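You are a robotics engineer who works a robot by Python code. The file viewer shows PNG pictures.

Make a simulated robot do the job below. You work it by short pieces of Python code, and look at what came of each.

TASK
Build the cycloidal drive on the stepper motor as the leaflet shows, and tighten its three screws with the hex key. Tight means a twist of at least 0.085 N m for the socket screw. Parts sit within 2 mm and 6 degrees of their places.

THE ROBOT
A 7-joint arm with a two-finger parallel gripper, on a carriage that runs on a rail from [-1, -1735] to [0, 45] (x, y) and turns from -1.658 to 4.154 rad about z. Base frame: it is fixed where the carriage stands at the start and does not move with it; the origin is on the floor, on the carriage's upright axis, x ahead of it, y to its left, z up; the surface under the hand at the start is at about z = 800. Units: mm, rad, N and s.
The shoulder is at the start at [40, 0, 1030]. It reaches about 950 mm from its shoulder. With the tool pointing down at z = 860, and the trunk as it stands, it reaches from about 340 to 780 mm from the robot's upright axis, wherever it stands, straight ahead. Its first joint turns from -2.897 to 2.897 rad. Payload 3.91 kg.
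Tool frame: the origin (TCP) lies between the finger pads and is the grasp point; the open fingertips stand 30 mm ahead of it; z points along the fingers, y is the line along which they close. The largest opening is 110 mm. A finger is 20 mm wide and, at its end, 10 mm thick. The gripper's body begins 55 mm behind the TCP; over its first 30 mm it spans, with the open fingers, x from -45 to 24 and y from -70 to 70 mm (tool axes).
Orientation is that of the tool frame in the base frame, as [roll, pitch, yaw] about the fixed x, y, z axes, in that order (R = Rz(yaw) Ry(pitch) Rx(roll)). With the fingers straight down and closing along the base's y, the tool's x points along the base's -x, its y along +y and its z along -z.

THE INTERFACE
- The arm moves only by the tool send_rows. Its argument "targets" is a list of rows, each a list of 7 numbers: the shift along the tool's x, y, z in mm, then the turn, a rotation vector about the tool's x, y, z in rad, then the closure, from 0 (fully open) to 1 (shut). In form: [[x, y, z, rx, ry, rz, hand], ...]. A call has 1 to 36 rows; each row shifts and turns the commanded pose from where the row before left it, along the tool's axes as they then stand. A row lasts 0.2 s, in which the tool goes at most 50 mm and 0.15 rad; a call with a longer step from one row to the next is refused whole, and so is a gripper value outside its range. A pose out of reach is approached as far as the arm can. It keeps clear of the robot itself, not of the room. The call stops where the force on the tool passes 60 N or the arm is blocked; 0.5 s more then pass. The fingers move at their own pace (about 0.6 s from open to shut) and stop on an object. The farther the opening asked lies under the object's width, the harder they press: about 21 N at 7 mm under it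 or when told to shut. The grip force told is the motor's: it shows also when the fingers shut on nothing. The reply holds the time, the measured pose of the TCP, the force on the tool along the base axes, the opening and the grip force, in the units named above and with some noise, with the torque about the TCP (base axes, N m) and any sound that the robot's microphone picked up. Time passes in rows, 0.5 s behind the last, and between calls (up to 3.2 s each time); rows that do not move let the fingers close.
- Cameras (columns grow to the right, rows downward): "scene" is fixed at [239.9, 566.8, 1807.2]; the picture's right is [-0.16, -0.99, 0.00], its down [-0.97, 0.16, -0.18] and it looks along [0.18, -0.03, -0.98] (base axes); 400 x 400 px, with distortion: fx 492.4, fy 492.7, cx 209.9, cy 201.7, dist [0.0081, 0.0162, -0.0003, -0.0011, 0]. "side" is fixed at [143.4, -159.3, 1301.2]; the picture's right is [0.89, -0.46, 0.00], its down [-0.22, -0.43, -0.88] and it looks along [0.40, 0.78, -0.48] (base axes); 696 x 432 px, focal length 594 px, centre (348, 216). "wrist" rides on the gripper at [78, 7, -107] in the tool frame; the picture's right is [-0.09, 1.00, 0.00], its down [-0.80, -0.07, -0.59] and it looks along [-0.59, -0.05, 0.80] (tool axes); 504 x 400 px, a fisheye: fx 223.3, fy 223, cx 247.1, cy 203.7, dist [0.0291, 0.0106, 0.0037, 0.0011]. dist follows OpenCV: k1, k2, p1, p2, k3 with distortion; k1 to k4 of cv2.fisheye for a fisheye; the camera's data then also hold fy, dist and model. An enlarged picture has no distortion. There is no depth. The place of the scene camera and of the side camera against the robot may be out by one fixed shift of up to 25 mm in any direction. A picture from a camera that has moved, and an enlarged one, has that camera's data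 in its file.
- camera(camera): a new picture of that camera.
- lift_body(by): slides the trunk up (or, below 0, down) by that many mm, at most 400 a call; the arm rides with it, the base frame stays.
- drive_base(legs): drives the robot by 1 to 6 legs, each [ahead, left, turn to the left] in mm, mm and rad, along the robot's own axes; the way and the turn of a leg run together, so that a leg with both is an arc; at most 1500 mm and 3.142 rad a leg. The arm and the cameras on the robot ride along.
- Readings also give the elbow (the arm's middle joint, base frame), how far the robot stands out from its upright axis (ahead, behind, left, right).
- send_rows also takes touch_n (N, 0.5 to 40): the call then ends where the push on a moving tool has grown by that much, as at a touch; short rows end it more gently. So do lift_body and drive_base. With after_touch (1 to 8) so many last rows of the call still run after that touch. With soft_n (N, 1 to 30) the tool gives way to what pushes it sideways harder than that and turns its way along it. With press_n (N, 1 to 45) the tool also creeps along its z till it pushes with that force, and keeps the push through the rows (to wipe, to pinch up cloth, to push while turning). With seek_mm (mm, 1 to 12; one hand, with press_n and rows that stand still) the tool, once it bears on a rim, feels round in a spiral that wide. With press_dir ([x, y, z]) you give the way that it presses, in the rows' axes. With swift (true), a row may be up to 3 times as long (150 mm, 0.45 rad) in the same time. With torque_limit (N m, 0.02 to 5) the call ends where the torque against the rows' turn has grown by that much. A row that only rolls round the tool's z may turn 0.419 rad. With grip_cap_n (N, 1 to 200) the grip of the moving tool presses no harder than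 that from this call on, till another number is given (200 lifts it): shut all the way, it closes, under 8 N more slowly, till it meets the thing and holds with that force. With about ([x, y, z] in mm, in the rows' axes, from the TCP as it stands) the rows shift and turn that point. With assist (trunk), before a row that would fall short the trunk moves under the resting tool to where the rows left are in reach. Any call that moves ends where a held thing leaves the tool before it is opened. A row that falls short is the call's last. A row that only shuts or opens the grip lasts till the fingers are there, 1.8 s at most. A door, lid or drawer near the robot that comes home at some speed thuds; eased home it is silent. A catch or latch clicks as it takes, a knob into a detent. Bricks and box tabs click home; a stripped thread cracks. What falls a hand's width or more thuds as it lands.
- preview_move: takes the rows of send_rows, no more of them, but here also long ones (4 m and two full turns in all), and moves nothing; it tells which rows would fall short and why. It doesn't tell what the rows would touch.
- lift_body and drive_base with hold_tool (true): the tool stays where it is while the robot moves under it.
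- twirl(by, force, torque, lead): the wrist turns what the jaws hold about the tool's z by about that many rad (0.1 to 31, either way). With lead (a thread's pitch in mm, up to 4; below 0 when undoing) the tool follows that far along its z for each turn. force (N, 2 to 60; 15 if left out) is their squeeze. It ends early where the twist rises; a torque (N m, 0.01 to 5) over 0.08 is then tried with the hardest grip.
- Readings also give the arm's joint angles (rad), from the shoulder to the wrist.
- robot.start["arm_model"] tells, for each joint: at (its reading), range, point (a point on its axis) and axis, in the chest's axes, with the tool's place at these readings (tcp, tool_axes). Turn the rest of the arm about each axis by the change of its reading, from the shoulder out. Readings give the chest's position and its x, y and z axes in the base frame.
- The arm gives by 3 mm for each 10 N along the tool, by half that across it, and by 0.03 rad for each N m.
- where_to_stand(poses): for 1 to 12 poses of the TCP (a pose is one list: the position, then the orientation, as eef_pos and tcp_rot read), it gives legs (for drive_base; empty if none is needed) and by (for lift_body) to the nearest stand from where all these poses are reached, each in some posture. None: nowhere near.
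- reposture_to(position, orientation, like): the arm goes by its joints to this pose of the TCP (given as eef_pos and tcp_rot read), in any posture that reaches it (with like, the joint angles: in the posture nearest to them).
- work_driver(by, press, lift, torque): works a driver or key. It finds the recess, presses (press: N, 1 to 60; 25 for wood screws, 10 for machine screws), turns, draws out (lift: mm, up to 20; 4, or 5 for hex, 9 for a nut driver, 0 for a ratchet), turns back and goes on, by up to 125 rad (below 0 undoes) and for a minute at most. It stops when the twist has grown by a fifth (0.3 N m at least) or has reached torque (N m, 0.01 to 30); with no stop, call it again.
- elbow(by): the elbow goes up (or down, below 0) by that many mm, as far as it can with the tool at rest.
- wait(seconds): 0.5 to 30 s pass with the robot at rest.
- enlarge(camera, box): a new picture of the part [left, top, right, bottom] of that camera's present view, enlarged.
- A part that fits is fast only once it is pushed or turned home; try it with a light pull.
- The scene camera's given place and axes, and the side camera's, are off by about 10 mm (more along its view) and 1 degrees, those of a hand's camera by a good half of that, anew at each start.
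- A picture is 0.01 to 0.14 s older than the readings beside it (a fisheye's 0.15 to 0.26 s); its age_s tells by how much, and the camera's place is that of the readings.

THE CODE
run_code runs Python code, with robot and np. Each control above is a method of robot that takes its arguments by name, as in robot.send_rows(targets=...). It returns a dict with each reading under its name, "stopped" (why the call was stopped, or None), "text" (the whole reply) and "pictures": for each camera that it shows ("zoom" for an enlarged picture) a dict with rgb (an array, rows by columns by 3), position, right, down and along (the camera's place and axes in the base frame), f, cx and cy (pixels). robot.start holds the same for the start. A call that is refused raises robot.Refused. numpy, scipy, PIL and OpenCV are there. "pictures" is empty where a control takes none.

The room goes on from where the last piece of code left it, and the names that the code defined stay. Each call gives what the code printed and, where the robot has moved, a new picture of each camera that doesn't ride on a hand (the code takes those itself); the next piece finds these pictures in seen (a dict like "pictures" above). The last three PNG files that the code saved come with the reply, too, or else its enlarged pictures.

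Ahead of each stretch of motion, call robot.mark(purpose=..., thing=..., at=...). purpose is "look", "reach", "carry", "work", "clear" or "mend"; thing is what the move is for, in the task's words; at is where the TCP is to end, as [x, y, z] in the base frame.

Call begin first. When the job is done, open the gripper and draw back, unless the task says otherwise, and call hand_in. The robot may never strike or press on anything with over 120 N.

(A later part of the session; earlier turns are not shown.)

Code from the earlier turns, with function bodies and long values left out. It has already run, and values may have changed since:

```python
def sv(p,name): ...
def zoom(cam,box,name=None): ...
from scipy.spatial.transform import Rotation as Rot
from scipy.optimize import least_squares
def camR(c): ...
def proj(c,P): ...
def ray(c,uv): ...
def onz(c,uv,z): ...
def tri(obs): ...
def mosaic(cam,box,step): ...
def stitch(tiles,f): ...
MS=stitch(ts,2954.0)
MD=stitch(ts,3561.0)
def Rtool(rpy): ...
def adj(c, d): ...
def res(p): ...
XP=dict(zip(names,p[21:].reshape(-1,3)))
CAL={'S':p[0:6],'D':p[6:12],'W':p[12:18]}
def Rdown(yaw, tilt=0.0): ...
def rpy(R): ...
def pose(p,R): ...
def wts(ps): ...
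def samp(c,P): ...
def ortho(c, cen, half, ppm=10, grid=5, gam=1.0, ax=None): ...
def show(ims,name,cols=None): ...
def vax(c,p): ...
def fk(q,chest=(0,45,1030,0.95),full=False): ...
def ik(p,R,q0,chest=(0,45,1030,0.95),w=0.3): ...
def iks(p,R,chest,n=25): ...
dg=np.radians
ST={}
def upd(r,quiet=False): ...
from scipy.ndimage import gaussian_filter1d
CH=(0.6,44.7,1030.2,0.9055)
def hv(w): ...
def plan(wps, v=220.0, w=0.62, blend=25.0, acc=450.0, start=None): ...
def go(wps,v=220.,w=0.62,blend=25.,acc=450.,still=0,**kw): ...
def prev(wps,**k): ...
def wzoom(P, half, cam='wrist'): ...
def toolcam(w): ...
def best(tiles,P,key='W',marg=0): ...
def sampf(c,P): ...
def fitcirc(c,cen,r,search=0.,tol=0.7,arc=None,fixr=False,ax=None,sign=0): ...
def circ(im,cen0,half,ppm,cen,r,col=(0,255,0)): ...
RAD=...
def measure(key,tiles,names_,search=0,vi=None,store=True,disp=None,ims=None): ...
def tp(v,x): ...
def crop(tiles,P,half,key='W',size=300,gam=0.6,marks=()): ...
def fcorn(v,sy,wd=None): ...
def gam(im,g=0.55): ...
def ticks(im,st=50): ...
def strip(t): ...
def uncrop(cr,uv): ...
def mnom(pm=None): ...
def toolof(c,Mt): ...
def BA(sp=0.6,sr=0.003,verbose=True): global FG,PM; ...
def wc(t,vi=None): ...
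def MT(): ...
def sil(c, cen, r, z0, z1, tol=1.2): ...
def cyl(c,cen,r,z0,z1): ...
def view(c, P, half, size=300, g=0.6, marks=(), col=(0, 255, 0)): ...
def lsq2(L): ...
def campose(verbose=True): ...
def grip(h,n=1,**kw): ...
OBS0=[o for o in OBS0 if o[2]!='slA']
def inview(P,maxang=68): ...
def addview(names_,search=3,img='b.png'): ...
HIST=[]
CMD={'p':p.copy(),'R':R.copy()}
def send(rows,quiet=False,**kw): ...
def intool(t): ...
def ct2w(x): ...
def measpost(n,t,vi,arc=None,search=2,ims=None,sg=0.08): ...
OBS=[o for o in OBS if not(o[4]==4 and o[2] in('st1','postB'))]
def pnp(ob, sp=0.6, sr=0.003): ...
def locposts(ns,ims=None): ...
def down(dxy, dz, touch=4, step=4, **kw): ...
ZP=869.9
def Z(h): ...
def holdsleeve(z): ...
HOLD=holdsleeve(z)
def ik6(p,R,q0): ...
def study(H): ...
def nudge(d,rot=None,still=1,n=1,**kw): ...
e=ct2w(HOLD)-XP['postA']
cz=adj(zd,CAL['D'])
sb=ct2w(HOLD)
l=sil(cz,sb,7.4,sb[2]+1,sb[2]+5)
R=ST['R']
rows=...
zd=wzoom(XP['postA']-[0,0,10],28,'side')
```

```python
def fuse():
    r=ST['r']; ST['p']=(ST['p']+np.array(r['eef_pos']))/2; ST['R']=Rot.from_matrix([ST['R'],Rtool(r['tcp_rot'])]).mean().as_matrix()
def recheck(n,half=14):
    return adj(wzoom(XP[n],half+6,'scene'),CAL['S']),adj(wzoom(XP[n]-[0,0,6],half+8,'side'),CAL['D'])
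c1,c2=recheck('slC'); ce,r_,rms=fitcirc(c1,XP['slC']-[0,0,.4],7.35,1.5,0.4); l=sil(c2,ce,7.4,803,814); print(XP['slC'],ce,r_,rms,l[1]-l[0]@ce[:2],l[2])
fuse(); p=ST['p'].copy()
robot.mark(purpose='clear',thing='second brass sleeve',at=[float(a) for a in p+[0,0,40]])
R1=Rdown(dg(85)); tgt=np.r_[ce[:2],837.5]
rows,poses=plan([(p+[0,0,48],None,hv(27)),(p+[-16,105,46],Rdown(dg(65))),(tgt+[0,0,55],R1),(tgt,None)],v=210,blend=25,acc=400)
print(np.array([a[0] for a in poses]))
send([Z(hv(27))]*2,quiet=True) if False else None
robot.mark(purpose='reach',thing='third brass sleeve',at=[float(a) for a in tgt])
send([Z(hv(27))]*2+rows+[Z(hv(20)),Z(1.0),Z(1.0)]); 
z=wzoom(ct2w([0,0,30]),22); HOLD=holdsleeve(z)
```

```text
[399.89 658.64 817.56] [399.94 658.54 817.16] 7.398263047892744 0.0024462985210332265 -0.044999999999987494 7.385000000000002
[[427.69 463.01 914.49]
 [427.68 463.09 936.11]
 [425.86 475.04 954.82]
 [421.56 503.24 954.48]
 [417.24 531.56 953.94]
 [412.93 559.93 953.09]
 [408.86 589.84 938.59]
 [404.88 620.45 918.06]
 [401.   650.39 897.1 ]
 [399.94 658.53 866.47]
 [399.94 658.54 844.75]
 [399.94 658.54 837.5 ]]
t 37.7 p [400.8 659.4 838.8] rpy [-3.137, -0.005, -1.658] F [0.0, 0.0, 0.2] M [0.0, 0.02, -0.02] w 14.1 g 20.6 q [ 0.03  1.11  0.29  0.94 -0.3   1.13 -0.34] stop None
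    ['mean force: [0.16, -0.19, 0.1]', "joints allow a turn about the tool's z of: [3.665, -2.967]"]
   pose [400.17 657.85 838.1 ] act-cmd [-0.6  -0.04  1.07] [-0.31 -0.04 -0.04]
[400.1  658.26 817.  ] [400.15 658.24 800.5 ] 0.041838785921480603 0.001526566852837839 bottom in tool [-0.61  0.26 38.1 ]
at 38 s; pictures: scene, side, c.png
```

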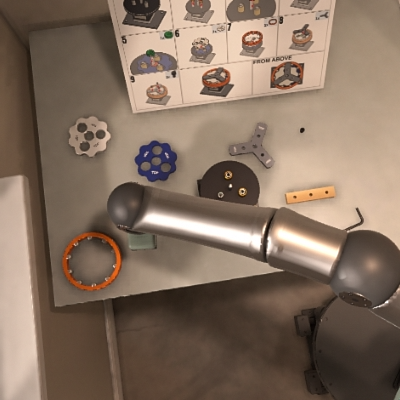

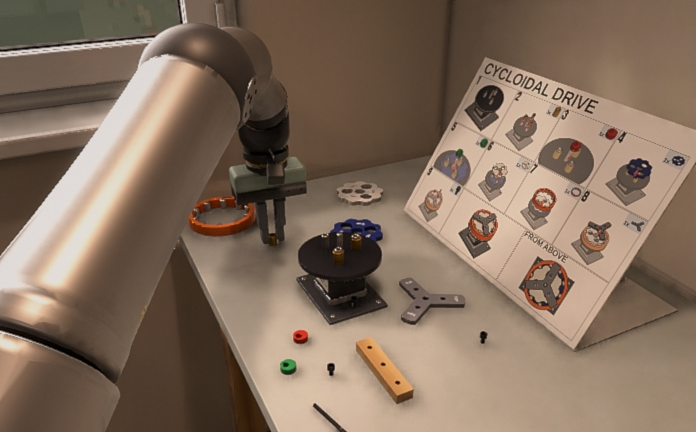

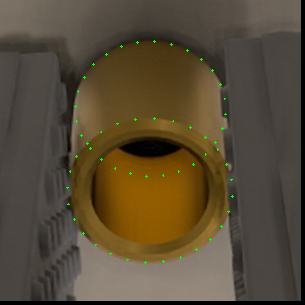

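```python
fuse(); p=ST['p'].copy(); tgt=XP['postC']+[0,0,5]-R1@HOLD
robot.mark(purpose='carry',thing='third brass sleeve',at=[float(a) for a in tgt-[0,0,25]])
go([(p+[2,-10,70],R1),(tgt+[-8,45,20],None),(tgt+[0,0,16],None),(tgt,None)],v=200,blend=22,still=2)
z=wzoom(XP['shaft']+[0,0,-10],42); sv(z,'a.png')
def locposts(ns,ims=None,extra=()):
    ob=list(extra)
    for n in ns:
        t=wzoom(XP[n],12); c=wc(t); cen,r,rms=fitcirc(c,XP[n]-[0,0,.5],5.0,2.5,0.35); print('  ',n,(cen-XP[n])[:2],round(r,2),round(rms,3))
        if ims is not None: ims.append(circ(ortho(c,cen,8,14,0,0.7),cen,8,14,cen,r))
        if rms<0.05 and abs(r-5.03)<0.12: ob.append((t,XP[n]-[0,0,.5],proj(c,cen)[0],0.08))
    return pnp(ob)
ims=[]; locposts(['postA','postB'],ims); show(ims,'b.png'); e=ct2w(HOLD)-XP['postC']; print('sleeve bottom - post',e)
zd=wzoom(XP['postC'],25,'side'); cz=adj(zd,CAL['D']); sb=ct2w(HOLD); l=sil(cz,sb,7.4,sb[2]+1,sb[2]+5); print('side',l[1]-l[0]@XP['postC'][:2],l[0]@e[:2],l[2])
show([view(cz,sb-[0,0,0],18,400,0.7,[cyl(cz,sb,7.4,sb[2]+.4,sb[2]+17),cyl(cz,XP['postC'],5,870,889.5)])],'c.png')
```

```text
t 40.0 p [428.  504.2 929.9] rpy [3.138, 0.003, -1.659] F [-0.4, 0.2, -1.1] M [-0.01, 0.04, -0.01] w 14.1 g 20.8 q [ 0.32  0.7   0.35  1.48 -0.26  1.   -0.49] stop None
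    ['mean force: [0.05, 0.13, -0.21]', "joints allow a turn about the tool's z of: [4.363, -2.967]"]
   pose [428.17 504.12 929.64] act-cmd [-0.5  -0.07 -1.24] [-0.02  0.11 -0.07]
   err [-0.25 -1.31 -3.46] [ 0.28  0.15 -0.1 ]
   postA [-0.49  0.35] 5.0 0.003
   postB [-0.61  0.24] 5.0 0.004
   pnp [ 0.02 -0.07 -0.06] [-0.29 -0.03 -0.41] res 0.27
sleeve bottom - post [ 0.12 -1.52  1.83]
side 0.9333552156658413 0.7233552156658476 7.190000000000001
at 40 s; pictures: scene, side, a.png, b.png, c.png
```

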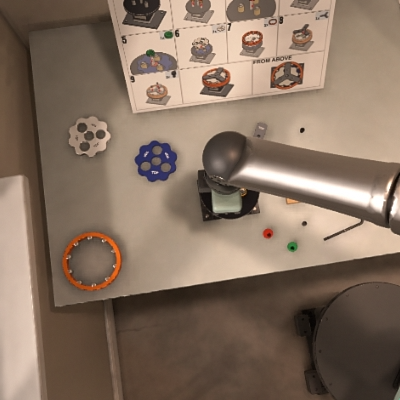

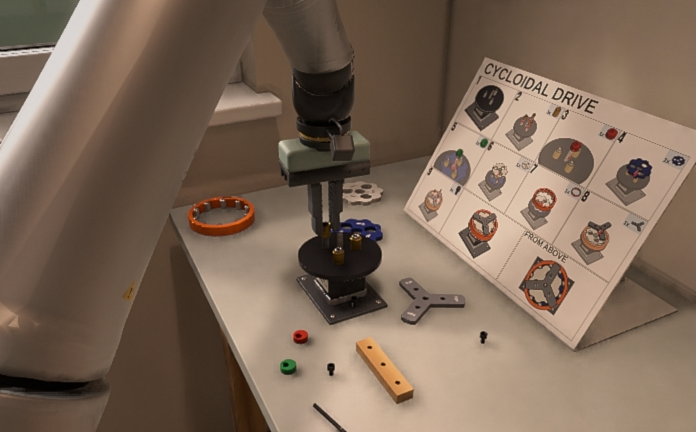

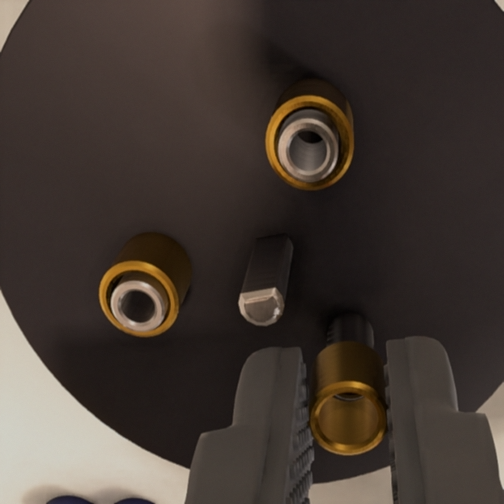

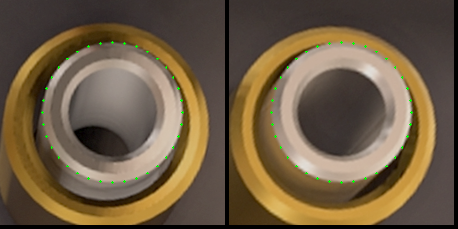

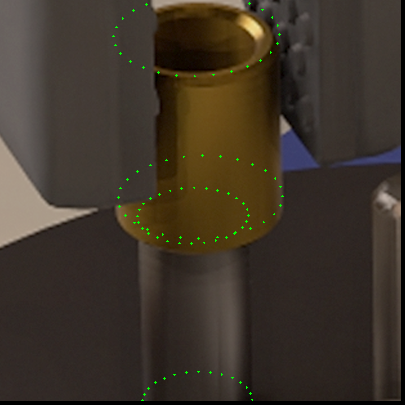

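```python
R=ST['R']; rows=[[float(a) for a in np.r_[R.T@[-0.25,1.1,0.0],0,0,0,ST['h']]],Z(ST['h'])]+[[float(a) for a in np.r_[R.T@[0,0,-21.5/6],0,0,0,ST['h']]]]*6
send(rows,touch_n=6); print('bottom',ct2w(HOLD))
zd=wzoom(XP['postC']-[0,0,10],28,'side'); sv(zd,'b.png')
```

```text
t 41.9 p [428.2 505.3 910.5] rpy [3.135, 0.001, -1.66] F [0.3, -2.8, 1.3] M [-0.11, 0.06, -0.02] w 14.1 g 21.2 q [ 0.31  0.73  0.34  1.49 -0.26  0.97 -0.48] stop None
    ["joints allow a turn about the tool's z of: [4.363, -2.967]"]
   pose [428.15 505.3  910.88] act-cmd [-0.27 -0.01  1.5 ] [-0.29  0.12 -0.14]
bottom [427.84 505.94 872.78]
at 42 s; pictures: scene, side, b.png
```

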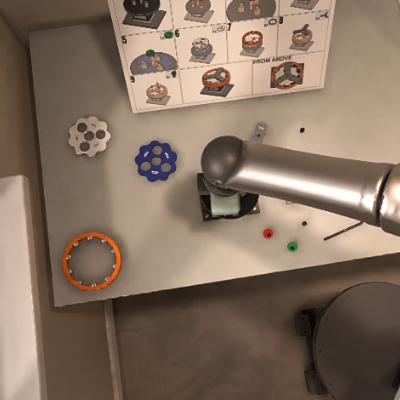

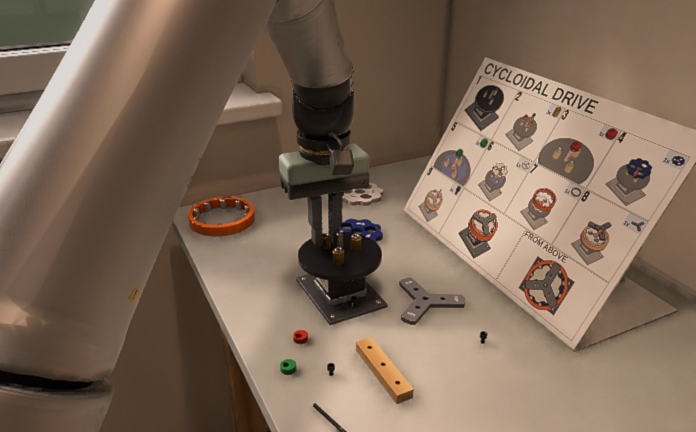

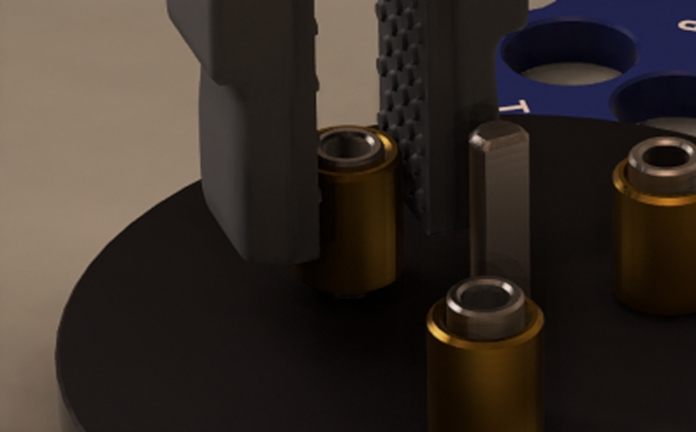

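```python
cS=adj(MS,CAL['S']); cD=adj(MD,CAL['D'])
for n in ('red','green'):
    c1,c2=recheck(n); ce,r_,rms=fitcirc(c1,XP[n]-[0,0,.6],10,1.5,0.4); l=sil(c2,ce,10,801.5,806); print(n,XP[n],ce,r_,rms,l[1]-l[0]@ce[:2],l[2])
fuse(); p=ST['p'].copy()
robot.mark(purpose='clear',thing='third brass sleeve',at=[float(a) for a in p+[0,0,40]])
R1=Rdown(dg(112)); tgt=np.r_[XP['red'][:2],853.]+R1@[-6.5,0,0]; p0=p-[0,0,1.8]
rows,poses=plan([(p+[0,0,48],None,hv(27)),(np.r_[tgt[:2]+[8,8],p[2]+36],R1,hv(34)),(tgt+[0,0,45],None),(tgt,None)],v=190,blend=25,acc=400,start=(p0,ST['R']))
print(np.array([a[0] for a in poses]))
robot.mark(purpose='reach',thing='red cam',at=[float(a) for a in tgt-[0,0,21]])
send([[0,0,1.8,0,0,0,1.0],Z(hv(27)),Z(hv(27))]+rows+[Z(hv(34))]*2); 
z=wzoom(XP['red'],18); sv(z,'a.png'); sv(ST['w'],'w.png')
```

```text
red [350.2  416.99 807.73] [350.53 416.64 807.13] 9.895901747792845 0.007216725515506848 -0.18000000000000682 9.760000000000002
green [315.63 372.38 807.73] [315.93 371.91 807.13] 9.891702586894379 0.023659606604609813 -0.12000000000000455 9.760000000000002
[[428.18 505.3  915.51]
 [428.16 505.28 935.33]
 [423.28 500.28 956.83]
 [406.56 483.13 955.11]
 [389.32 465.44 952.25]
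 [372.08 447.76 949.39]
 [356.53 431.83 942.09]
 [350.   425.26 911.21]
 [347.78 423.04 879.47]
 [347.76 423.02 859.62]
 [347.76 423.02 853.  ]]
t 45.4 p [344.9 425.3 850.9] rpy [-3.138, 0.0, -1.186] F [0.3, -0.5, -0.1] M [0.0, 0.01, -0.02] w 33.7 g 0.1 q [ 0.4   0.6   0.39  1.96 -0.37  0.64 -0.82] stop None
    ['mean force: [0.34, -0.26, -0.47]', "joints allow a turn about the tool's z of: [5.061, -2.793]"]
   pose [345.13 424.16 850.76] act-cmd [-3.26  1.03 -0.26] [-0.13  0.   -0.06]
at 45 s; pictures: scene, side, a.png, w.png
```

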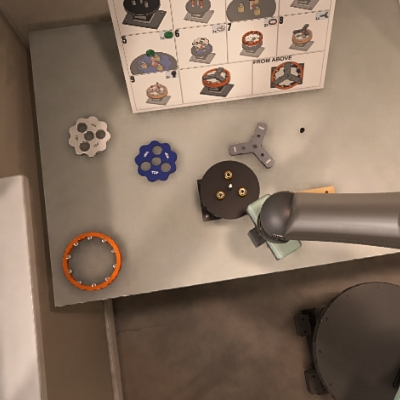

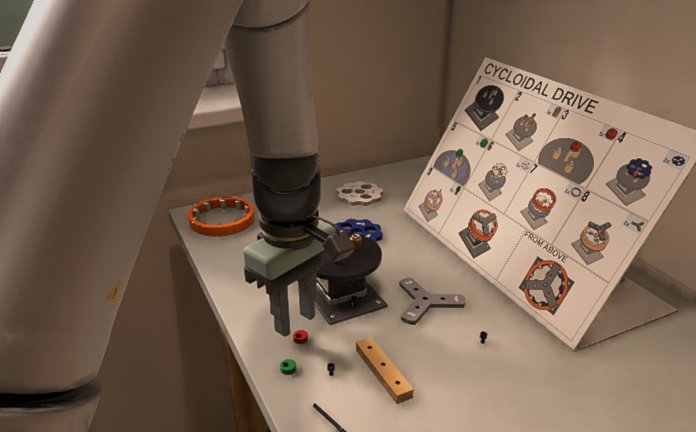

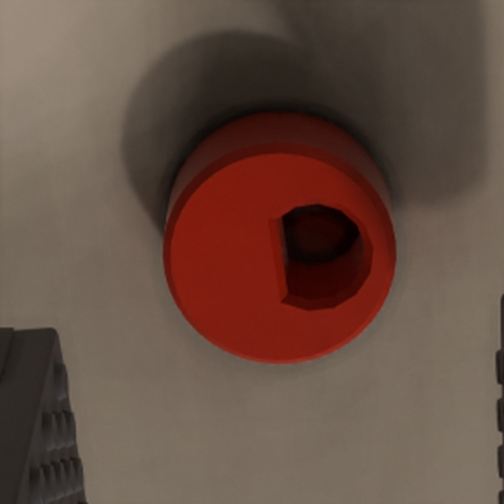

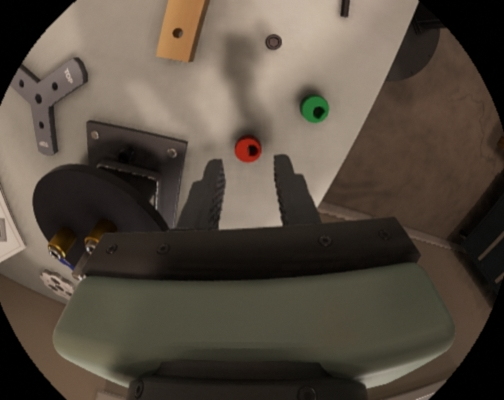

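```python
vi=addview(['bh1','st0','st1','st3'],img='b.png')
T5={n:wzoom(XP[n],15) for n in ('red','green')}
for o in OBS0[:]:
    if o[2] in('red','green'): OBS0.remove(o)
for n in ('red','green'):
    XP[n][2]=807.1
    for key,t,v_,sg in (('S',MS,None,.12),('W',T5[n],vi,.06)):
        c=adj(t,CAL[key]); ce,r_,rms=fitcirc(c,XP[n],9.8,2,0.4); print(n,key,ce,r_,rms); OBS.append([key,strip(t),n,proj(c,ce)[0],v_,sg])
    ce,r_,rms=fitcirc(cD,XP[n],9.8,0,0.9,arc=(-20,150),fixr=True); print(ce); OBS.append(['D',strip(MD),n,proj(cD,ce)[0],None,.25])
BA(verbose=False); print(XP['red'],XP['green'],XP['postA'],XP['postB'],XP['postC'])
ST['p'],ST['R']=toolof(wc(ST['w'],vi),MT()); print('tool',ST['p'])
show([ortho(wc(T5[n],vi),XP[n]+[0,0,.6],11,24,2,0.6) for n in ('red','green')],'a.png')
```

```text
W 5 bh1 [-2.47 -0.58] 3.37 0.002
W 5 st0 [-2.87 -1.03] 4.41 0.001
W 5 st1 [-2.82 -1.17] 3.41 0.004
W 5 st3 [-2.73 -0.94] 3.42 0.003
red S [350.66 416.72 807.1 ] 9.867176254862486 0.042196799200399426
red W [348.32 416.39 807.1 ] 9.926917254061543 0.0017901128416432004
[350.75 417.56 807.1 ]
green S [315.7  372.12 807.1 ] 9.733059525316868 0.06698385860110213
green W [313.63 371.63 807.1 ] 9.935728214980838 0.0017694086618424785
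[316.11 372.68 807.1 ]
cost 38.27164128970589 FG [9.56 0.93] PM [  78.09    6.79 -107.  ]
S [ 0.85  0.74 -0.65] [-3.03  2.21 -3.4 ]
D [ 0.37 -0.8  -0.24] [-7.85 -7.    2.16]
W [ 0.17 -0.2  -0.34] [-0.45  6.05  2.05]
view 0 [-0.   -0.18 -0.07] [-0.04  0.1  -0.11]
view 1 [ 0.09  0.04 -0.  ] [ 0.43  0.04 -0.38]
view 2 [ 0.12 -0.06  0.29] [-0.37 -0.11 -0.06]
view 3 [ 0.07 -0.08 -0.06] [-0.11 -0.27  0.17]
view 4 [-0.03 -0.01 -0.08] [-0.15 -0.99 -0.02]
view 5 [ 0.03 -0.01 -0.08] [-1.69  0.11 -0.18]
sd bh1 [0.51 0.43 0.63] sd W [0.39 0.41 0.5 ]
[350.08 416.78 807.69] [315.37 372.02 807.62] [427.91 463.62 890.02] [464.66 484.92 890.02] [427.92 506.06 889.97]
tool [346.77 424.78 850.95]
at 45 s; pictures: b.png, a.png
```

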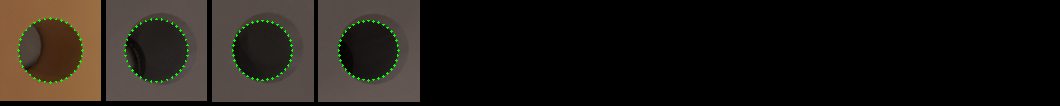

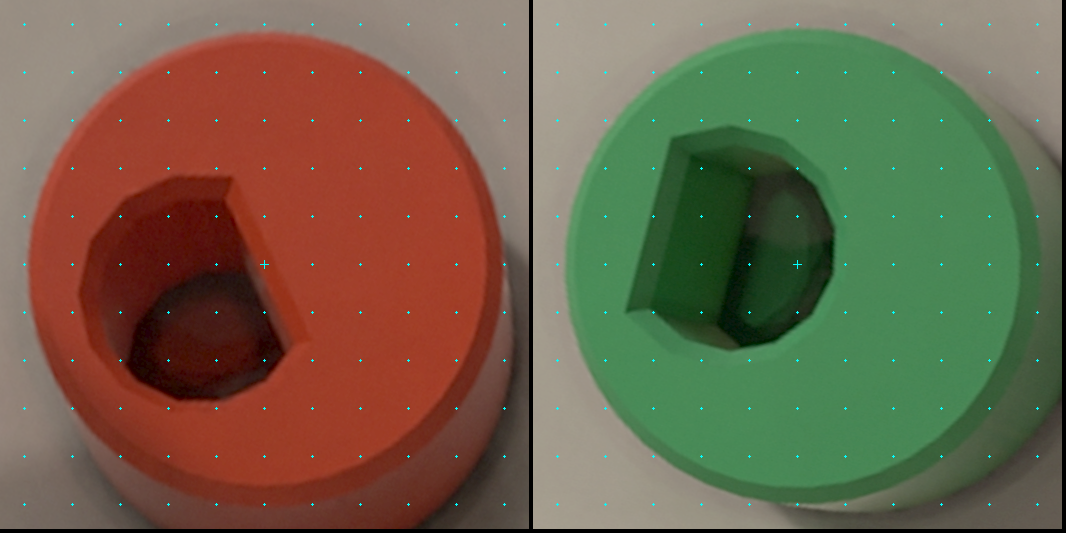

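```python
RAD.update(red=9.9,green=9.9)
def loc(ns,search=3.5,ims=None,extra=(),verbose=True):
    ob=list(extra); fuse()
    for n in ns:
        if not inview(XP[n]): print('  ',n,'out'); continue
        post=n.startswith('post'); P=XP[n]-([0,0,.5] if post else 0); r0=5.0 if post else RAD[n]
        t=wzoom(P,r0+9); c=wc(t); cen,r,rms=fitcirc(c,P,r0,search,0.35 if post else 0.5); ok=rms<0.075 and abs(r-r0)<(0.13 if post else 0.35)
        if verbose: print('  ',n,(cen-P)[:2],round(r,2),round(rms,3),'' if ok else 'REJECTED')
        if ims is not None: hf=r0*1.6; ims.append(circ(ortho(c,cen,hf,60/hf,0,0.7),cen,hf,60/hf,cen,r))
        if ok: ob.append((t,P,proj(c,cen)[0],0.08 if n[:2] not in('st','bl','wh') else 0.2))
    return pnp(ob,sp=0.8,sr=0.0025)
R1=Rdown(dg(114.9)); tgt=np.r_[XP['red'][:2],832.4]+R1@[-6.3,0,0]
rows,_=plan([(tgt,R1,hv(30))],v=25,acc=200); send(rows+[Z(hv(30))],touch_n=6)
ims=[]; loc(['bh1','red','green','st3'],ims=ims); show(ims,'b.png'); print('err',ST['p']-tgt,'cam in tool',ST['R'].T@(XP['red']-ST['p']))
```

```text
t 46.8 p [346.7 421.9 832.7] rpy [3.138, 0.004, -1.136] F [-0.5, -0.2, -0.2] M [0.0, -0.01, -0.02] w 30.1 g 0.1 q [ 0.4   0.64  0.39  1.97 -0.4   0.61 -0.85] stop None
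    ["joints allow a turn about the tool's z of: [5.061, -2.793]"]
   pose [347.22 420.6  832.16] act-cmd [-1.81 -0.28 -0.31] [-0.05  0.23 -0.07]
   bh1 [-1.04 -0.57] 3.37 0.001 
   red [-1.07 -1.33] 9.86 0.004 
   green [-0.62 -1.31] 9.89 0.003 
   st3 [-1.88 -0.29] 3.41 0.005 
   pnp [-0.05 -0.21  0.23] [-1.    0.73 -0.3 ] res 0.55
err [ 0.99 -0.92  0.49] cam in tool [ 5.17  0.4  25.19]
at 47 s; pictures: scene, side, b.png
```

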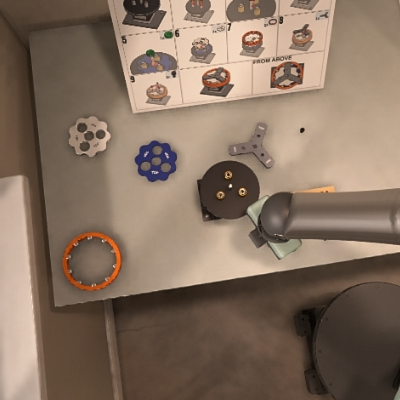

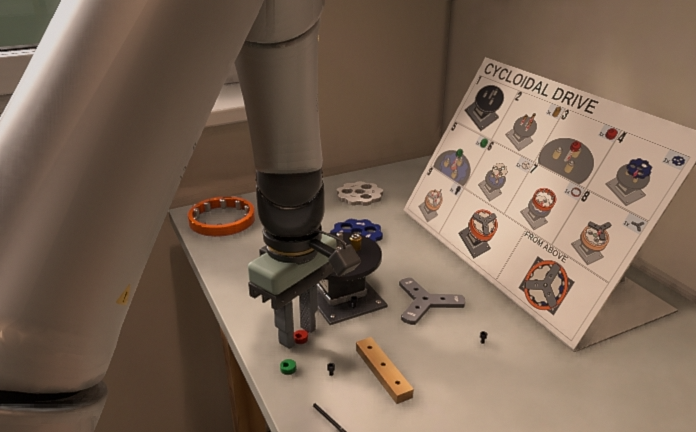

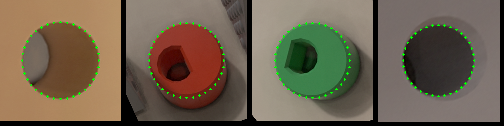

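```python
send([[-1.2,0.4,0.2,0,0,0,hv(25)],Z(hv(25)),Z(1.0),Z(1.0)])
loc(['bh1','green','st3'])
def cnow(t): return adj(wc(t),ST['n'])
z=wzoom(ct2w([6,0,25]),16); c=cnow(z); ce,r_,rms=fitcirc(c,XP['red'],9.87,2,0.4); print(ce,r_,rms,'in tool',ST['R'].T@(ce-ST['p']))
show([circ(ortho(c,ce+[0,0,.6],13,20,2,0.6),ce,13,20,ce,9.3)],'a.png')
```

```text
t 47.9 p [346.7 421.8 832. ] rpy [3.138, 0.004, -1.136] F [0.4, -0.4, 0.4] M [-0.01, 0.03, 0.01] w 19.0 g 20.7 q [ 0.4   0.64  0.39  1.97 -0.4   0.61 -0.85] stop None
    ['mean force: [-0.2, -0.01, 0.08]', "joints allow a turn about the tool's z of: [5.061, -2.793]"]
   pose [345.99 421.15 832.3 ] act-cmd [-2.17 -0.65  0.03] [-0.02  0.24 -0.05]
   bh1 [-1.32 -0.33] 3.37 0.004 
   green [-0.92 -0.36] 9.91 0.002 
   st3 [-2.09 -0.76] 3.4 0.004 
   pnp [ 0.01 -0.08 -0.1 ] [-0.87  0.28 -0.46] res 0.2
[349.2  416.63 807.69] 9.989471474566782 0.06655674716228133 in tool [ 5.4   0.01 25.12]
at 48 s; pictures: scene, side, a.png
```

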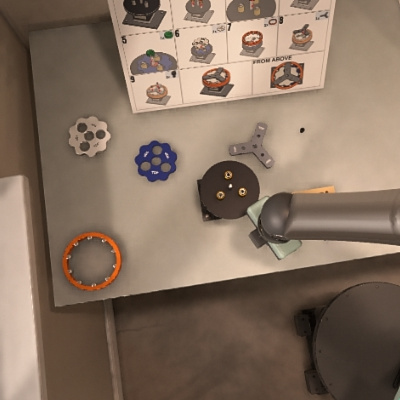

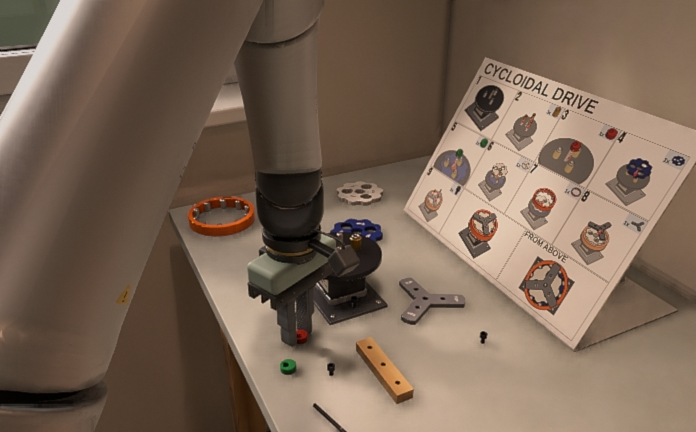

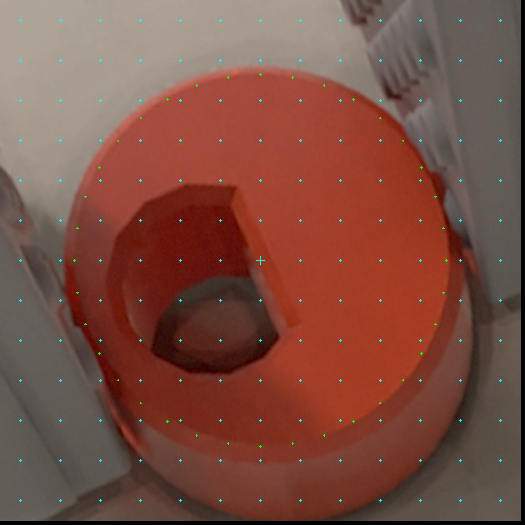

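```python
MC=(XP['postA']+XP['postB']+XP['postC'])/3; XP['shaft']=np.r_[MC[:2],899.5]
HOLD=ST['R'].T@(np.r_[ce[:2]+3.0*np.array([np.cos(dg(204.9)),np.sin(dg(204.9))]),800.]-ST['p']); print(HOLD)
p=ST['p'].copy(); R1=Rdown(0); tgt=XP['shaft']+[0,0,10]-R1@HOLD
robot.mark(purpose='carry',thing='red cam',at=[float(a) for a in tgt-[0,0,39]])
wps=[(p+[-2,-2,55],None),(np.r_[p[:2]+[15,10],955],Rdown(dg(75))),(tgt+[0,0,14],R1),(tgt,None)]
print(np.array([a[0] for a in plan(wps,v=200,w=0.7)[1]]))
go(wps,v=200,w=0.7,blend=22,still=2)
ims=[]; loc(['postA','postC'],ims=ims); e=ct2w(HOLD)-XP['shaft']; print('hole - shaft',e,np.degrees(Rot.from_matrix(ST['R']@R1.T).as_rotvec()))
z=wzoom(XP['shaft']+[0,0,5],24); c=cnow(z); zd=wzoom(XP['shaft']+[0,0,5],25,'side'); cz=adj(zd,CAL['D']); cb=ct2w(HOLD+[0,-3,0])
mk=[cyl(c,cb,9.87,cb[2]+.6,cb[2]+7.7),cyl(c,XP['shaft'],4,870,898.5)]
show([view(c,XP['shaft']+[0,0,5],20,450,0.7,mk),view(cz,XP['shaft']+[0,0,5],20,450,0.7,mk)],'a.png'); show(ims,'b.png')
```

```text
[ 5.43  2.99 32.81]
[[346.71 421.16 841.14]
 [345.81 420.26 866.04]
 [346.4  420.44 893.03]
 [349.66 422.74 906.18]
 [352.95 425.06 919.17]
 [356.23 427.38 932.17]
 [359.52 429.7  945.16]
 [364.23 432.79 954.72]
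 [372.69 437.9  955.17]
 [381.29 443.09 955.3 ]
 [389.88 448.27 955.44]
 [398.48 453.46 955.57]
 [407.08 458.64 955.71]
 [415.67 463.83 955.84]
 [424.27 469.01 955.98]
 [432.86 474.2  956.11]
 [441.26 479.26 956.14]
 [445.2  481.64 948.9 ]
 [445.59 481.87 942.31]]
t 52.2 p [444.7 482.1 941.8] rpy [3.14, -0.004, -3.14] F [-0.4, 0.3, 0.2] M [0.02, 0.01, 0.02] w 19.0 g 21.3 q [ 0.15  0.65  0.02  1.49 -0.01  1.    0.78] stop None
    ['mean force: [0.29, -0.07, -0.24]', "joints allow a turn about the tool's z of: [2.793, -4.363]"]
   pose [443.63 482.61 940.76] act-cmd [-2.86  0.32 -1.18] [-0.05  0.38  0.15]
   err [-1.96  0.74 -1.56] [-0.07  0.26  0.17]
   postA [0.06 0.36] 5.02 0.002 
   postC [0.02 0.36] 5.04 0.006 
   pnp [ 0.   -0.03  0.01] [-0.28 -0.01  0.01] res 0.11
hole - shaft [-2.15  0.32  8.45] [-0.09  0.26  0.14]
at 52 s; pictures: scene, side, a.png, b.png
```

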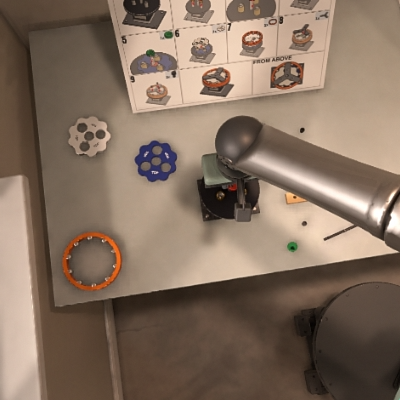

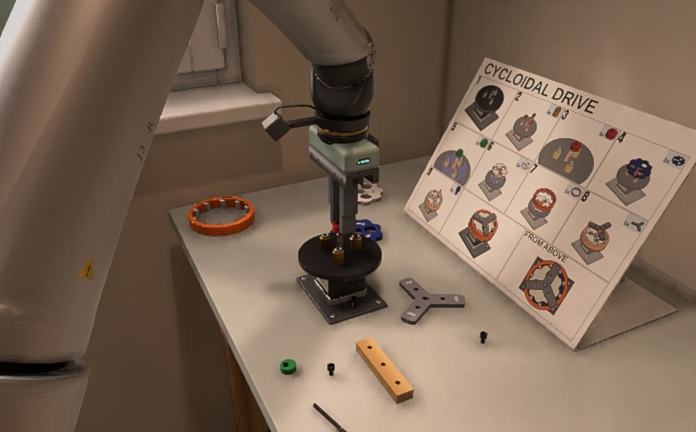

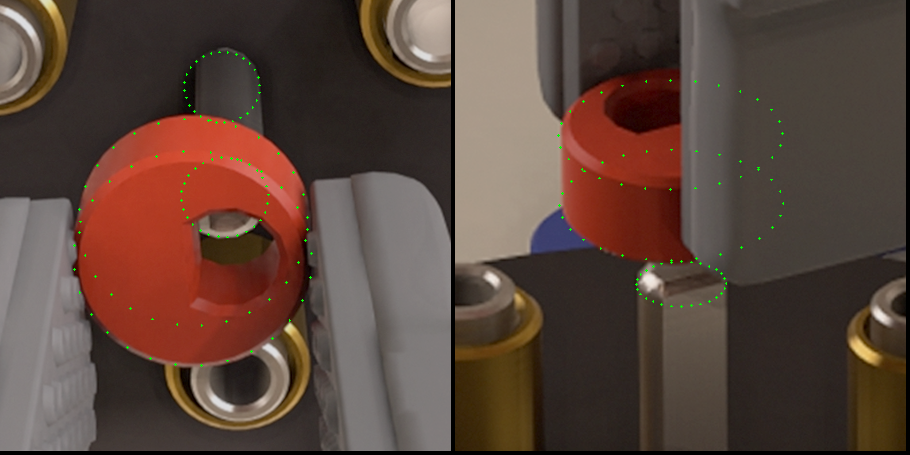

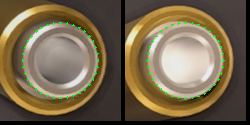

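```python
def slow(d,n=3,touch=6,still=1,rot=None,**kw):
    R=ST['R']; rv=np.zeros(3) if rot is None else R.T@np.array(rot,float)
    return send([[float(a) for a in np.r_[R.T@np.array(d,float)/n,rv/n,ST['h']]]]*n+[Z(ST['h'])]*still,touch_n=touch,**kw)
slow([1.35,-1.15,-7.0])
loc(['postA','postC']); e=ct2w(HOLD)-XP['shaft']; print('hole - shaft',e,'true-cmd',ST['p']-CMD['p'])
```

```text
t 53.2 p [446.3 480.9 933.6] rpy [3.14, -0.004, -3.14] F [0.5, 0.2, -0.5] M [-0.03, 0.03, -0.02] w 19.0 g 21.0 q [ 0.16  0.67  0.02  1.49 -0.01  0.99  0.77] stop None
    ["joints allow a turn about the tool's z of: [2.793, -4.363]"]
   pose [447.26 479.87 933.61] act-cmd [-0.62 -1.28 -1.34] [-0.05  0.41  0.13]
   postA [ 0.15 -0.4 ] 5.01 0.001 
   postC [ 0.15 -0.49] 5.03 0.006 
   pnp [0.01 0.03 0.01] [ 0.33 -0.04 -0.36] res 0.18
hole - shaft [ 1.26 -1.62  1.57] true-cmd [-0.86 -0.85 -1.09]
at 53 s; pictures: scene, side, 345_zoom.png, 347_zoom.png
```

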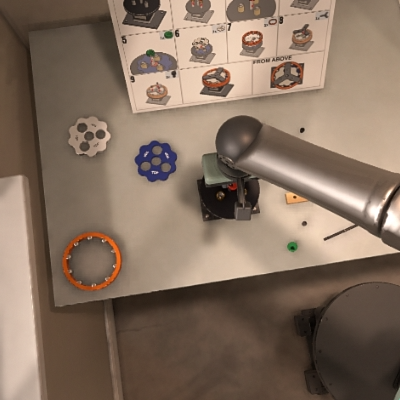

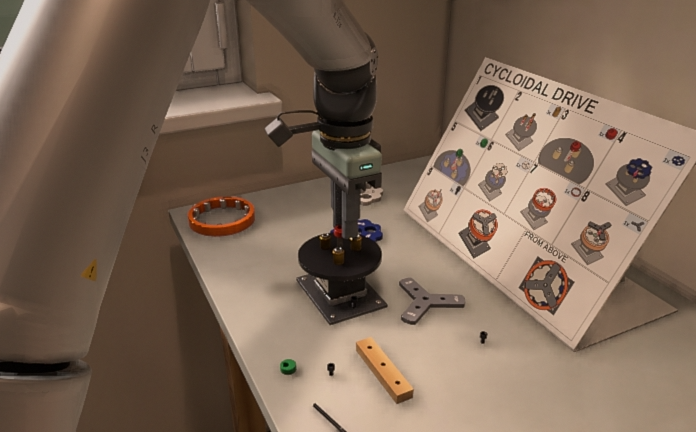

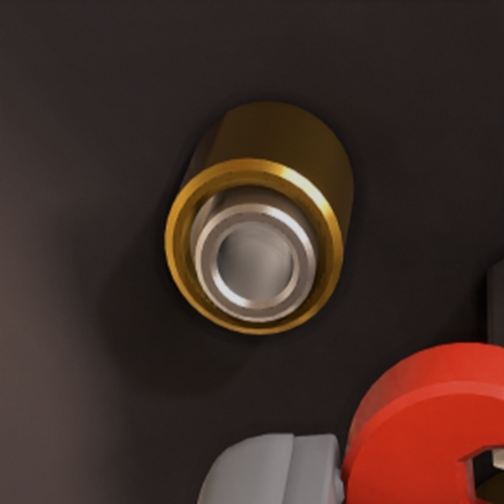

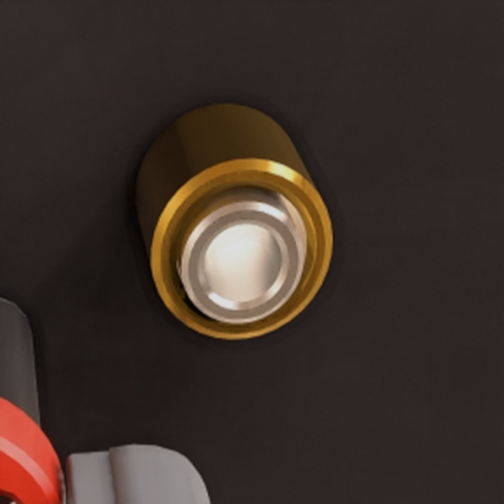

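```python
slow([-0.9,1.15,-0.3],n=2)
loc(['postA','postC']); e=ct2w(HOLD)-XP['shaft']; print('hole - shaft',e,'true-cmd',ST['p']-CMD['p'])
show([np.zeros((8,8,3),np.uint8)],'a.png')
```

```text
t 54.2 p [447.3 483.1 935. ] rpy [3.14, -0.004, -3.14] F [0.7, 0.9, 0.0] M [0.03, 0.03, 0.02] w 19.0 g 21.0 q [ 0.15  0.67  0.02  1.49 -0.01  0.99  0.77] stop None
    ["joints allow a turn about the tool's z of: [2.793, -4.363]"]
   pose [446.21 482.26 934.77] act-cmd [-0.78 -0.03  0.13] [0.08 0.28 0.16]
   postA [ 0.64 -0.03] 5.02 0.003 
   postC [ 0.68 -0.01] 5.05 0.009 
   pnp [ 0.04  0.   -0.02] [-0.03 -0.44 -0.24] res 0.14
hole - shaft [-0.09  0.43  2.36] true-cmd [-1.36 -0.01  0.01]
at 54 s; pictures: scene, side, a.png
```

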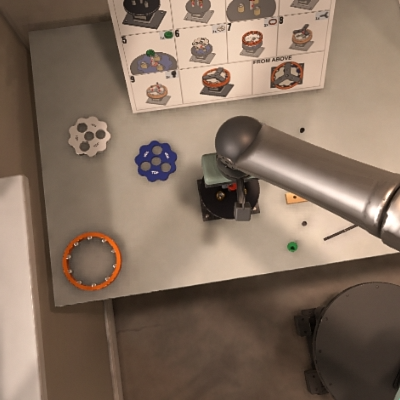

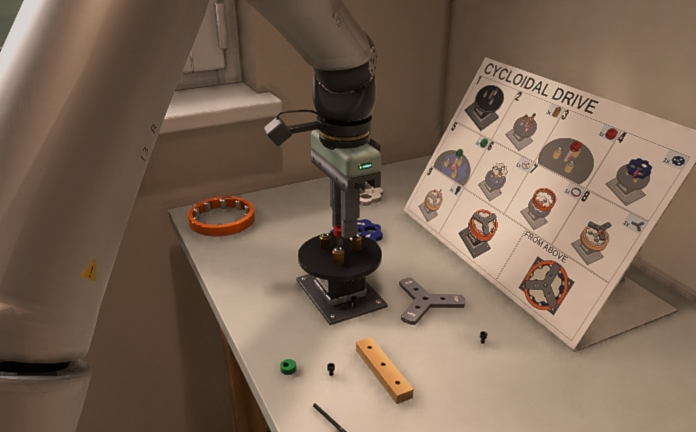

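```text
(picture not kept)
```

```python
slow([0,0,-32.5],n=8,touch=6,still=0)
print('bottom',ct2w(HOLD))
z=wzoom(ct2w([6,0,25]),32); zd=wzoom(XP['shaft']+[0,0,-12],30,'side'); sv(z,'a.png'); sv(zd,'b.png')
```

```text
t 56.2 p [446.4 483.  902.8] rpy [-3.139, -0.006, -3.138] F [0.1, -3.1, 0.5] M [-0.09, 0.01, 0.04] w 19.0 g 20.3 q [ 0.15  0.71  0.02  1.51 -0.01  0.93  0.77] stop None
    ["joints allow a turn about the tool's z of: [2.793, -4.363]"]
   pose [446.13 481.77 902.46] act-cmd [-1.05 -0.49  0.32] [-0.25  0.39  0.24]
bottom [440.53 484.59 869.66]
at 56 s; pictures: scene, side, a.png, b.png
```

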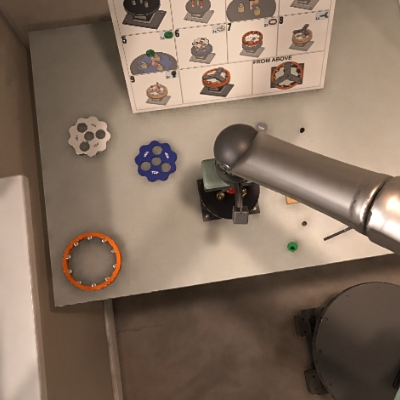

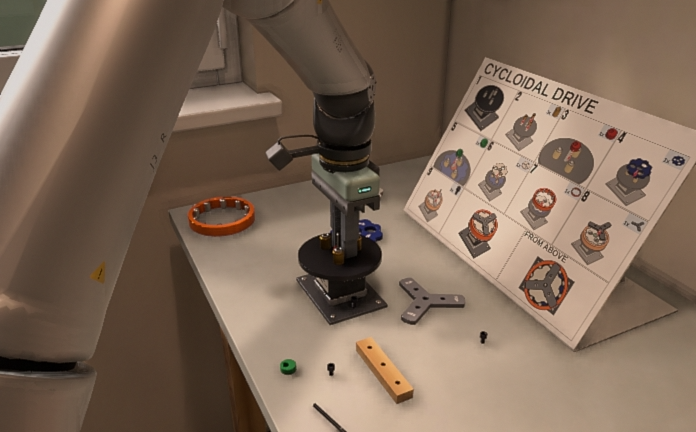

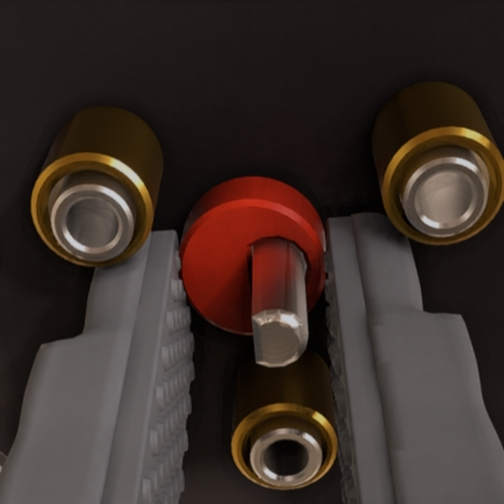

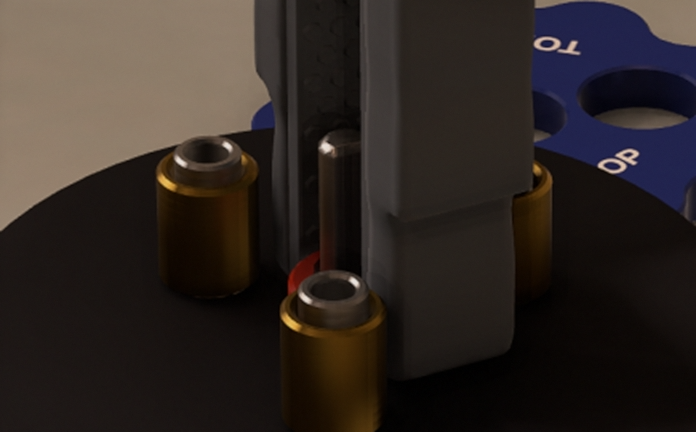

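```python
cS=adj(MS,CAL['S']); cD=adj(MD,CAL['D'])
def outline(c,cen,r0=37.5,r1=48,n=360):
    th=np.linspace(0,2*np.pi,n,endpoint=False); d=np.arange(r0,r1,0.05); e=np.stack([np.cos(th),np.sin(th),0*th],1)
    I=sampf(c,np.array(cen)+d[None,:,None]*e[:,None,:]); G=np.linalg.norm(gaussian_filter1d(I,3,axis=1,order=1),axis=2); return th,d[G.argmax(1)]
def lobefit(th,r,mask):
    f=lambda x:(x[0]+x[1]*np.cos(9*(th-x[4]))+x[2]*np.cos(18*(th-x[4]))+x[3]*np.cos(27*(th-x[4]))-r)[mask]
    bs=min((least_squares(f,[43,2.7,-.4,0,p0],loss='cauchy',f_scale=.2) for p0 in dg(np.array([0,10,20,30]))),key=lambda s:s.cost+(1e3 if s.x[1]<0 else 0)); return bs.x,np.median(abs(bs.fun))
DISC={}
for k in ('bl','wh'):
    H=np.array([XP[k+str(i)] for i in (1,2,3)]); ce=(H.sum(0)+XP[k+'0'])/4; an=np.degrees(np.arctan2(H[:,1]-ce[1],H[:,0]-ce[0]))%120
    th,r=outline(cS,ce); far=np.cos(th-np.arctan2(ce[1]-cS['position'][1],ce[0]-cS['position'][0]))>0.1; x,m=lobefit(th,r,far)
    print(k,ce,'holes',an,np.linalg.norm(H-ce,axis=1),'lobe',x[:4],np.degrees(x[4])%40,m,'lobe-hole',(np.degrees(x[4])-an.mean())%40); DISC[k]=dict(c=ce,h=an.mean(),l=np.degrees(x[4])%40,x=x[:4])
def prof(x,a): return x[0]+x[1]*np.cos(9*a)+x[2]*np.cos(18*a)+x[3]*np.cos(27*a)
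a=np.linspace(0,np.pi,2000); yy=prof(DISC['bl']['x'],a)*np.sin(a); i=yy.argmax(); print('half width',yy[i],'contact offset toward the lobe',prof(DISC['bl']['x'],a[i])*np.cos(a[i]))
c1=adj(wzoom(XP['bl0'],55,'scene'),CAL['S']); sv(c1,'a.png')
```

```text
bl [537.4  623.16 808.47] holes [107.86 107.8  107.81] [24.4  24.38 24.46] lobe [42.68  2.98 -0.38 -0.05] 37.714804346046044 0.07685493472072835 lobe-hole 9.890025001349798
wh [612.43 756.05 808.49] holes [31.11 31.2  31.18] [24.42 24.42 24.45] lobe [42.54  2.94 -0.4  -0.04] 21.1777770964058 0.09547786256003477 lobe-hole 30.017451240976484
half width 44.76718197946846 contact offset toward the lobe 5.4082633495477275
at 56 s; pictures: a.png
```

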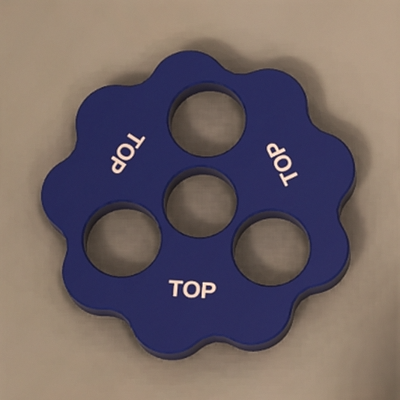

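```python
def u2(a): return np.array([np.cos(dg(a)),np.sin(dg(a)),0.])
fuse(); p=ST['p'].copy()
robot.mark(purpose='clear',thing='red cam',at=[float(a) for a in p+[0,0,45]])
R1=Rdown(dg(57.7),dg(8)); tipB=np.r_[(DISC['bl']['c']-5.4*u2(57.7))[:2],802.8]; gB=tipB-30*R1[:,2]; tgt=gB+[0,0,19]
wps=[(p+[1.5,0,8],None,hv(27)),(p+[1.5,0,52],None),(p+[8,12,56],Rdown(dg(8)),0.0),(tgt+[-22,-30,92],Rdown(dg(50),dg(7))),(tgt+[0,0,40],R1),(tgt,None)]
rows,poses=plan(wps,v=190,w=0.6,blend=14,acc=350); print(np.array([a[0] for a in poses])); print(robot.preview_move(targets=rows+[[float(a) for a in np.r_[R1.T@[0,0,-20],0,0,0,0]]])['text'])
```

```text
[[447.15 482.39 908.77]
 [447.76 482.39 927.38]
 [448.46 483.67 954.22]
 [453.83 493.54 958.17]
 [461.99 506.9  956.55]
 [470.52 520.71 954.24]
 [479.06 534.52 951.94]
 [487.59 548.34 949.63]
 [496.12 562.15 947.33]
 [504.66 575.96 945.03]
 [514.48 590.8  933.56]
 [526.81 607.61 904.44]
 [532.28 615.07 876.39]
 [532.28 615.07 857.73]
 [532.28 615.07 851.51]]
every row is in reach
at 56 s; pictures: scene, side
```

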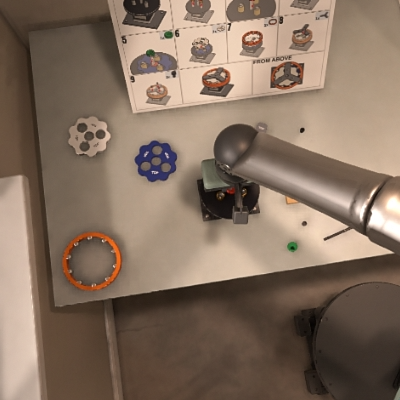

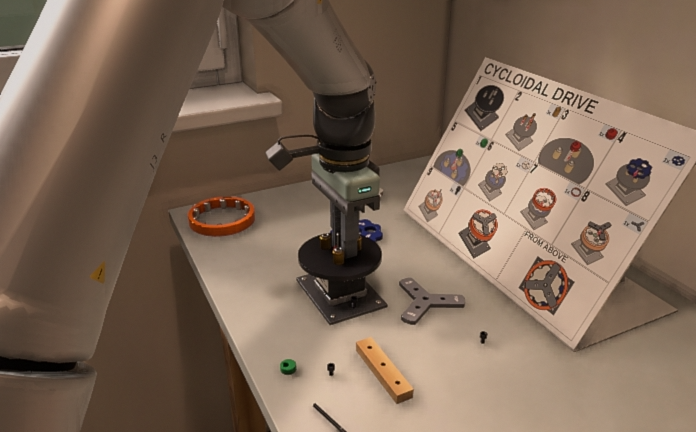

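```python
rows[2][6]=hv(27)
robot.mark(purpose='reach',thing='blue disc',at=[float(a) for a in gB])
send([Z(hv(27))]*2+rows+[Z(0)]*2)
ims=[]; vi=addview(['bl0','bl1','bl2','bl3'],img='b.png'); BA(verbose=False); ST['p'],ST['R']=toolof(wc(ST['w'],vi),MT()); print('err',ST['p']-tgt,np.degrees(Rot.from_matrix(ST['R']@R1.T).as_rotvec()))
sv(ST['w'],'w.png'); zd=wzoom(XP['shaft']+[0,0,-15],40,'scene'); sv(zd,'a.png')
```

```text
t 60.1 p [532.5 617.2 851.8] rpy [-3.136, 0.143, -2.139] F [-0.3, 0.4, 0.0] M [0.0, -0.02, 0.01] w 110.1 g 0.0 q [ 0.17  1.16  0.21  0.78 -0.19  1.07 -0.12] stop None
    ['mean force: [-0.1, 0.22, -0.31]', "joints allow a turn about the tool's z of: [3.316, -3.142]"]
   pose [532.23 616.81 850.93] act-cmd [-1.84  2.03 -1.16] [-0.26  0.1   0.01]
W 6 bl0 [0.11 0.61] 10.27 0.032
W 6 bl1 [0.31 0.56] 10.87 0.036
W 6 bl2 [0.01 0.6 ] 10.86 0.034
W 6 bl3 [0.32 0.83] 10.86 0.007
cost 39.6290157055576 FG [9.57 0.96] PM [  78.19    6.75 -106.92]
S [ 0.85  0.69 -0.66] [-2.65  2.09 -4.49]
D [ 0.37 -0.81 -0.23] [-7.77 -7.24  1.68]
W [ 0.16 -0.19 -0.34] [-0.41  6.18  1.93]
view 0 [ 0.   -0.18 -0.07] [-0.03  0.11 -0.19]
view 1 [ 0.09  0.04 -0.01] [ 0.43  0.04 -0.46]
view 2 [ 0.12 -0.06  0.28] [-0.36 -0.09  0.05]
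view 3 [ 0.06 -0.08 -0.06] [-0.09 -0.24  0.2 ]
view 4 [-0.03  0.01 -0.07] [-0.05 -0.98 -0.03]
view 5 [ 0.02 -0.01 -0.08] [-1.88  0.13 -0.08]
view 6 [ 0.03 -0.02 -0.02] [-0.12 -0.14 -0.17]
sd bh1 [0.48 0.4  0.61] sd W [0.37 0.4  0.49]
err [-0.06  1.52 -0.49] [-0.11 -0.34 -0.21]
at 60 s; pictures: scene, side, b.png, w.png, a.png
```

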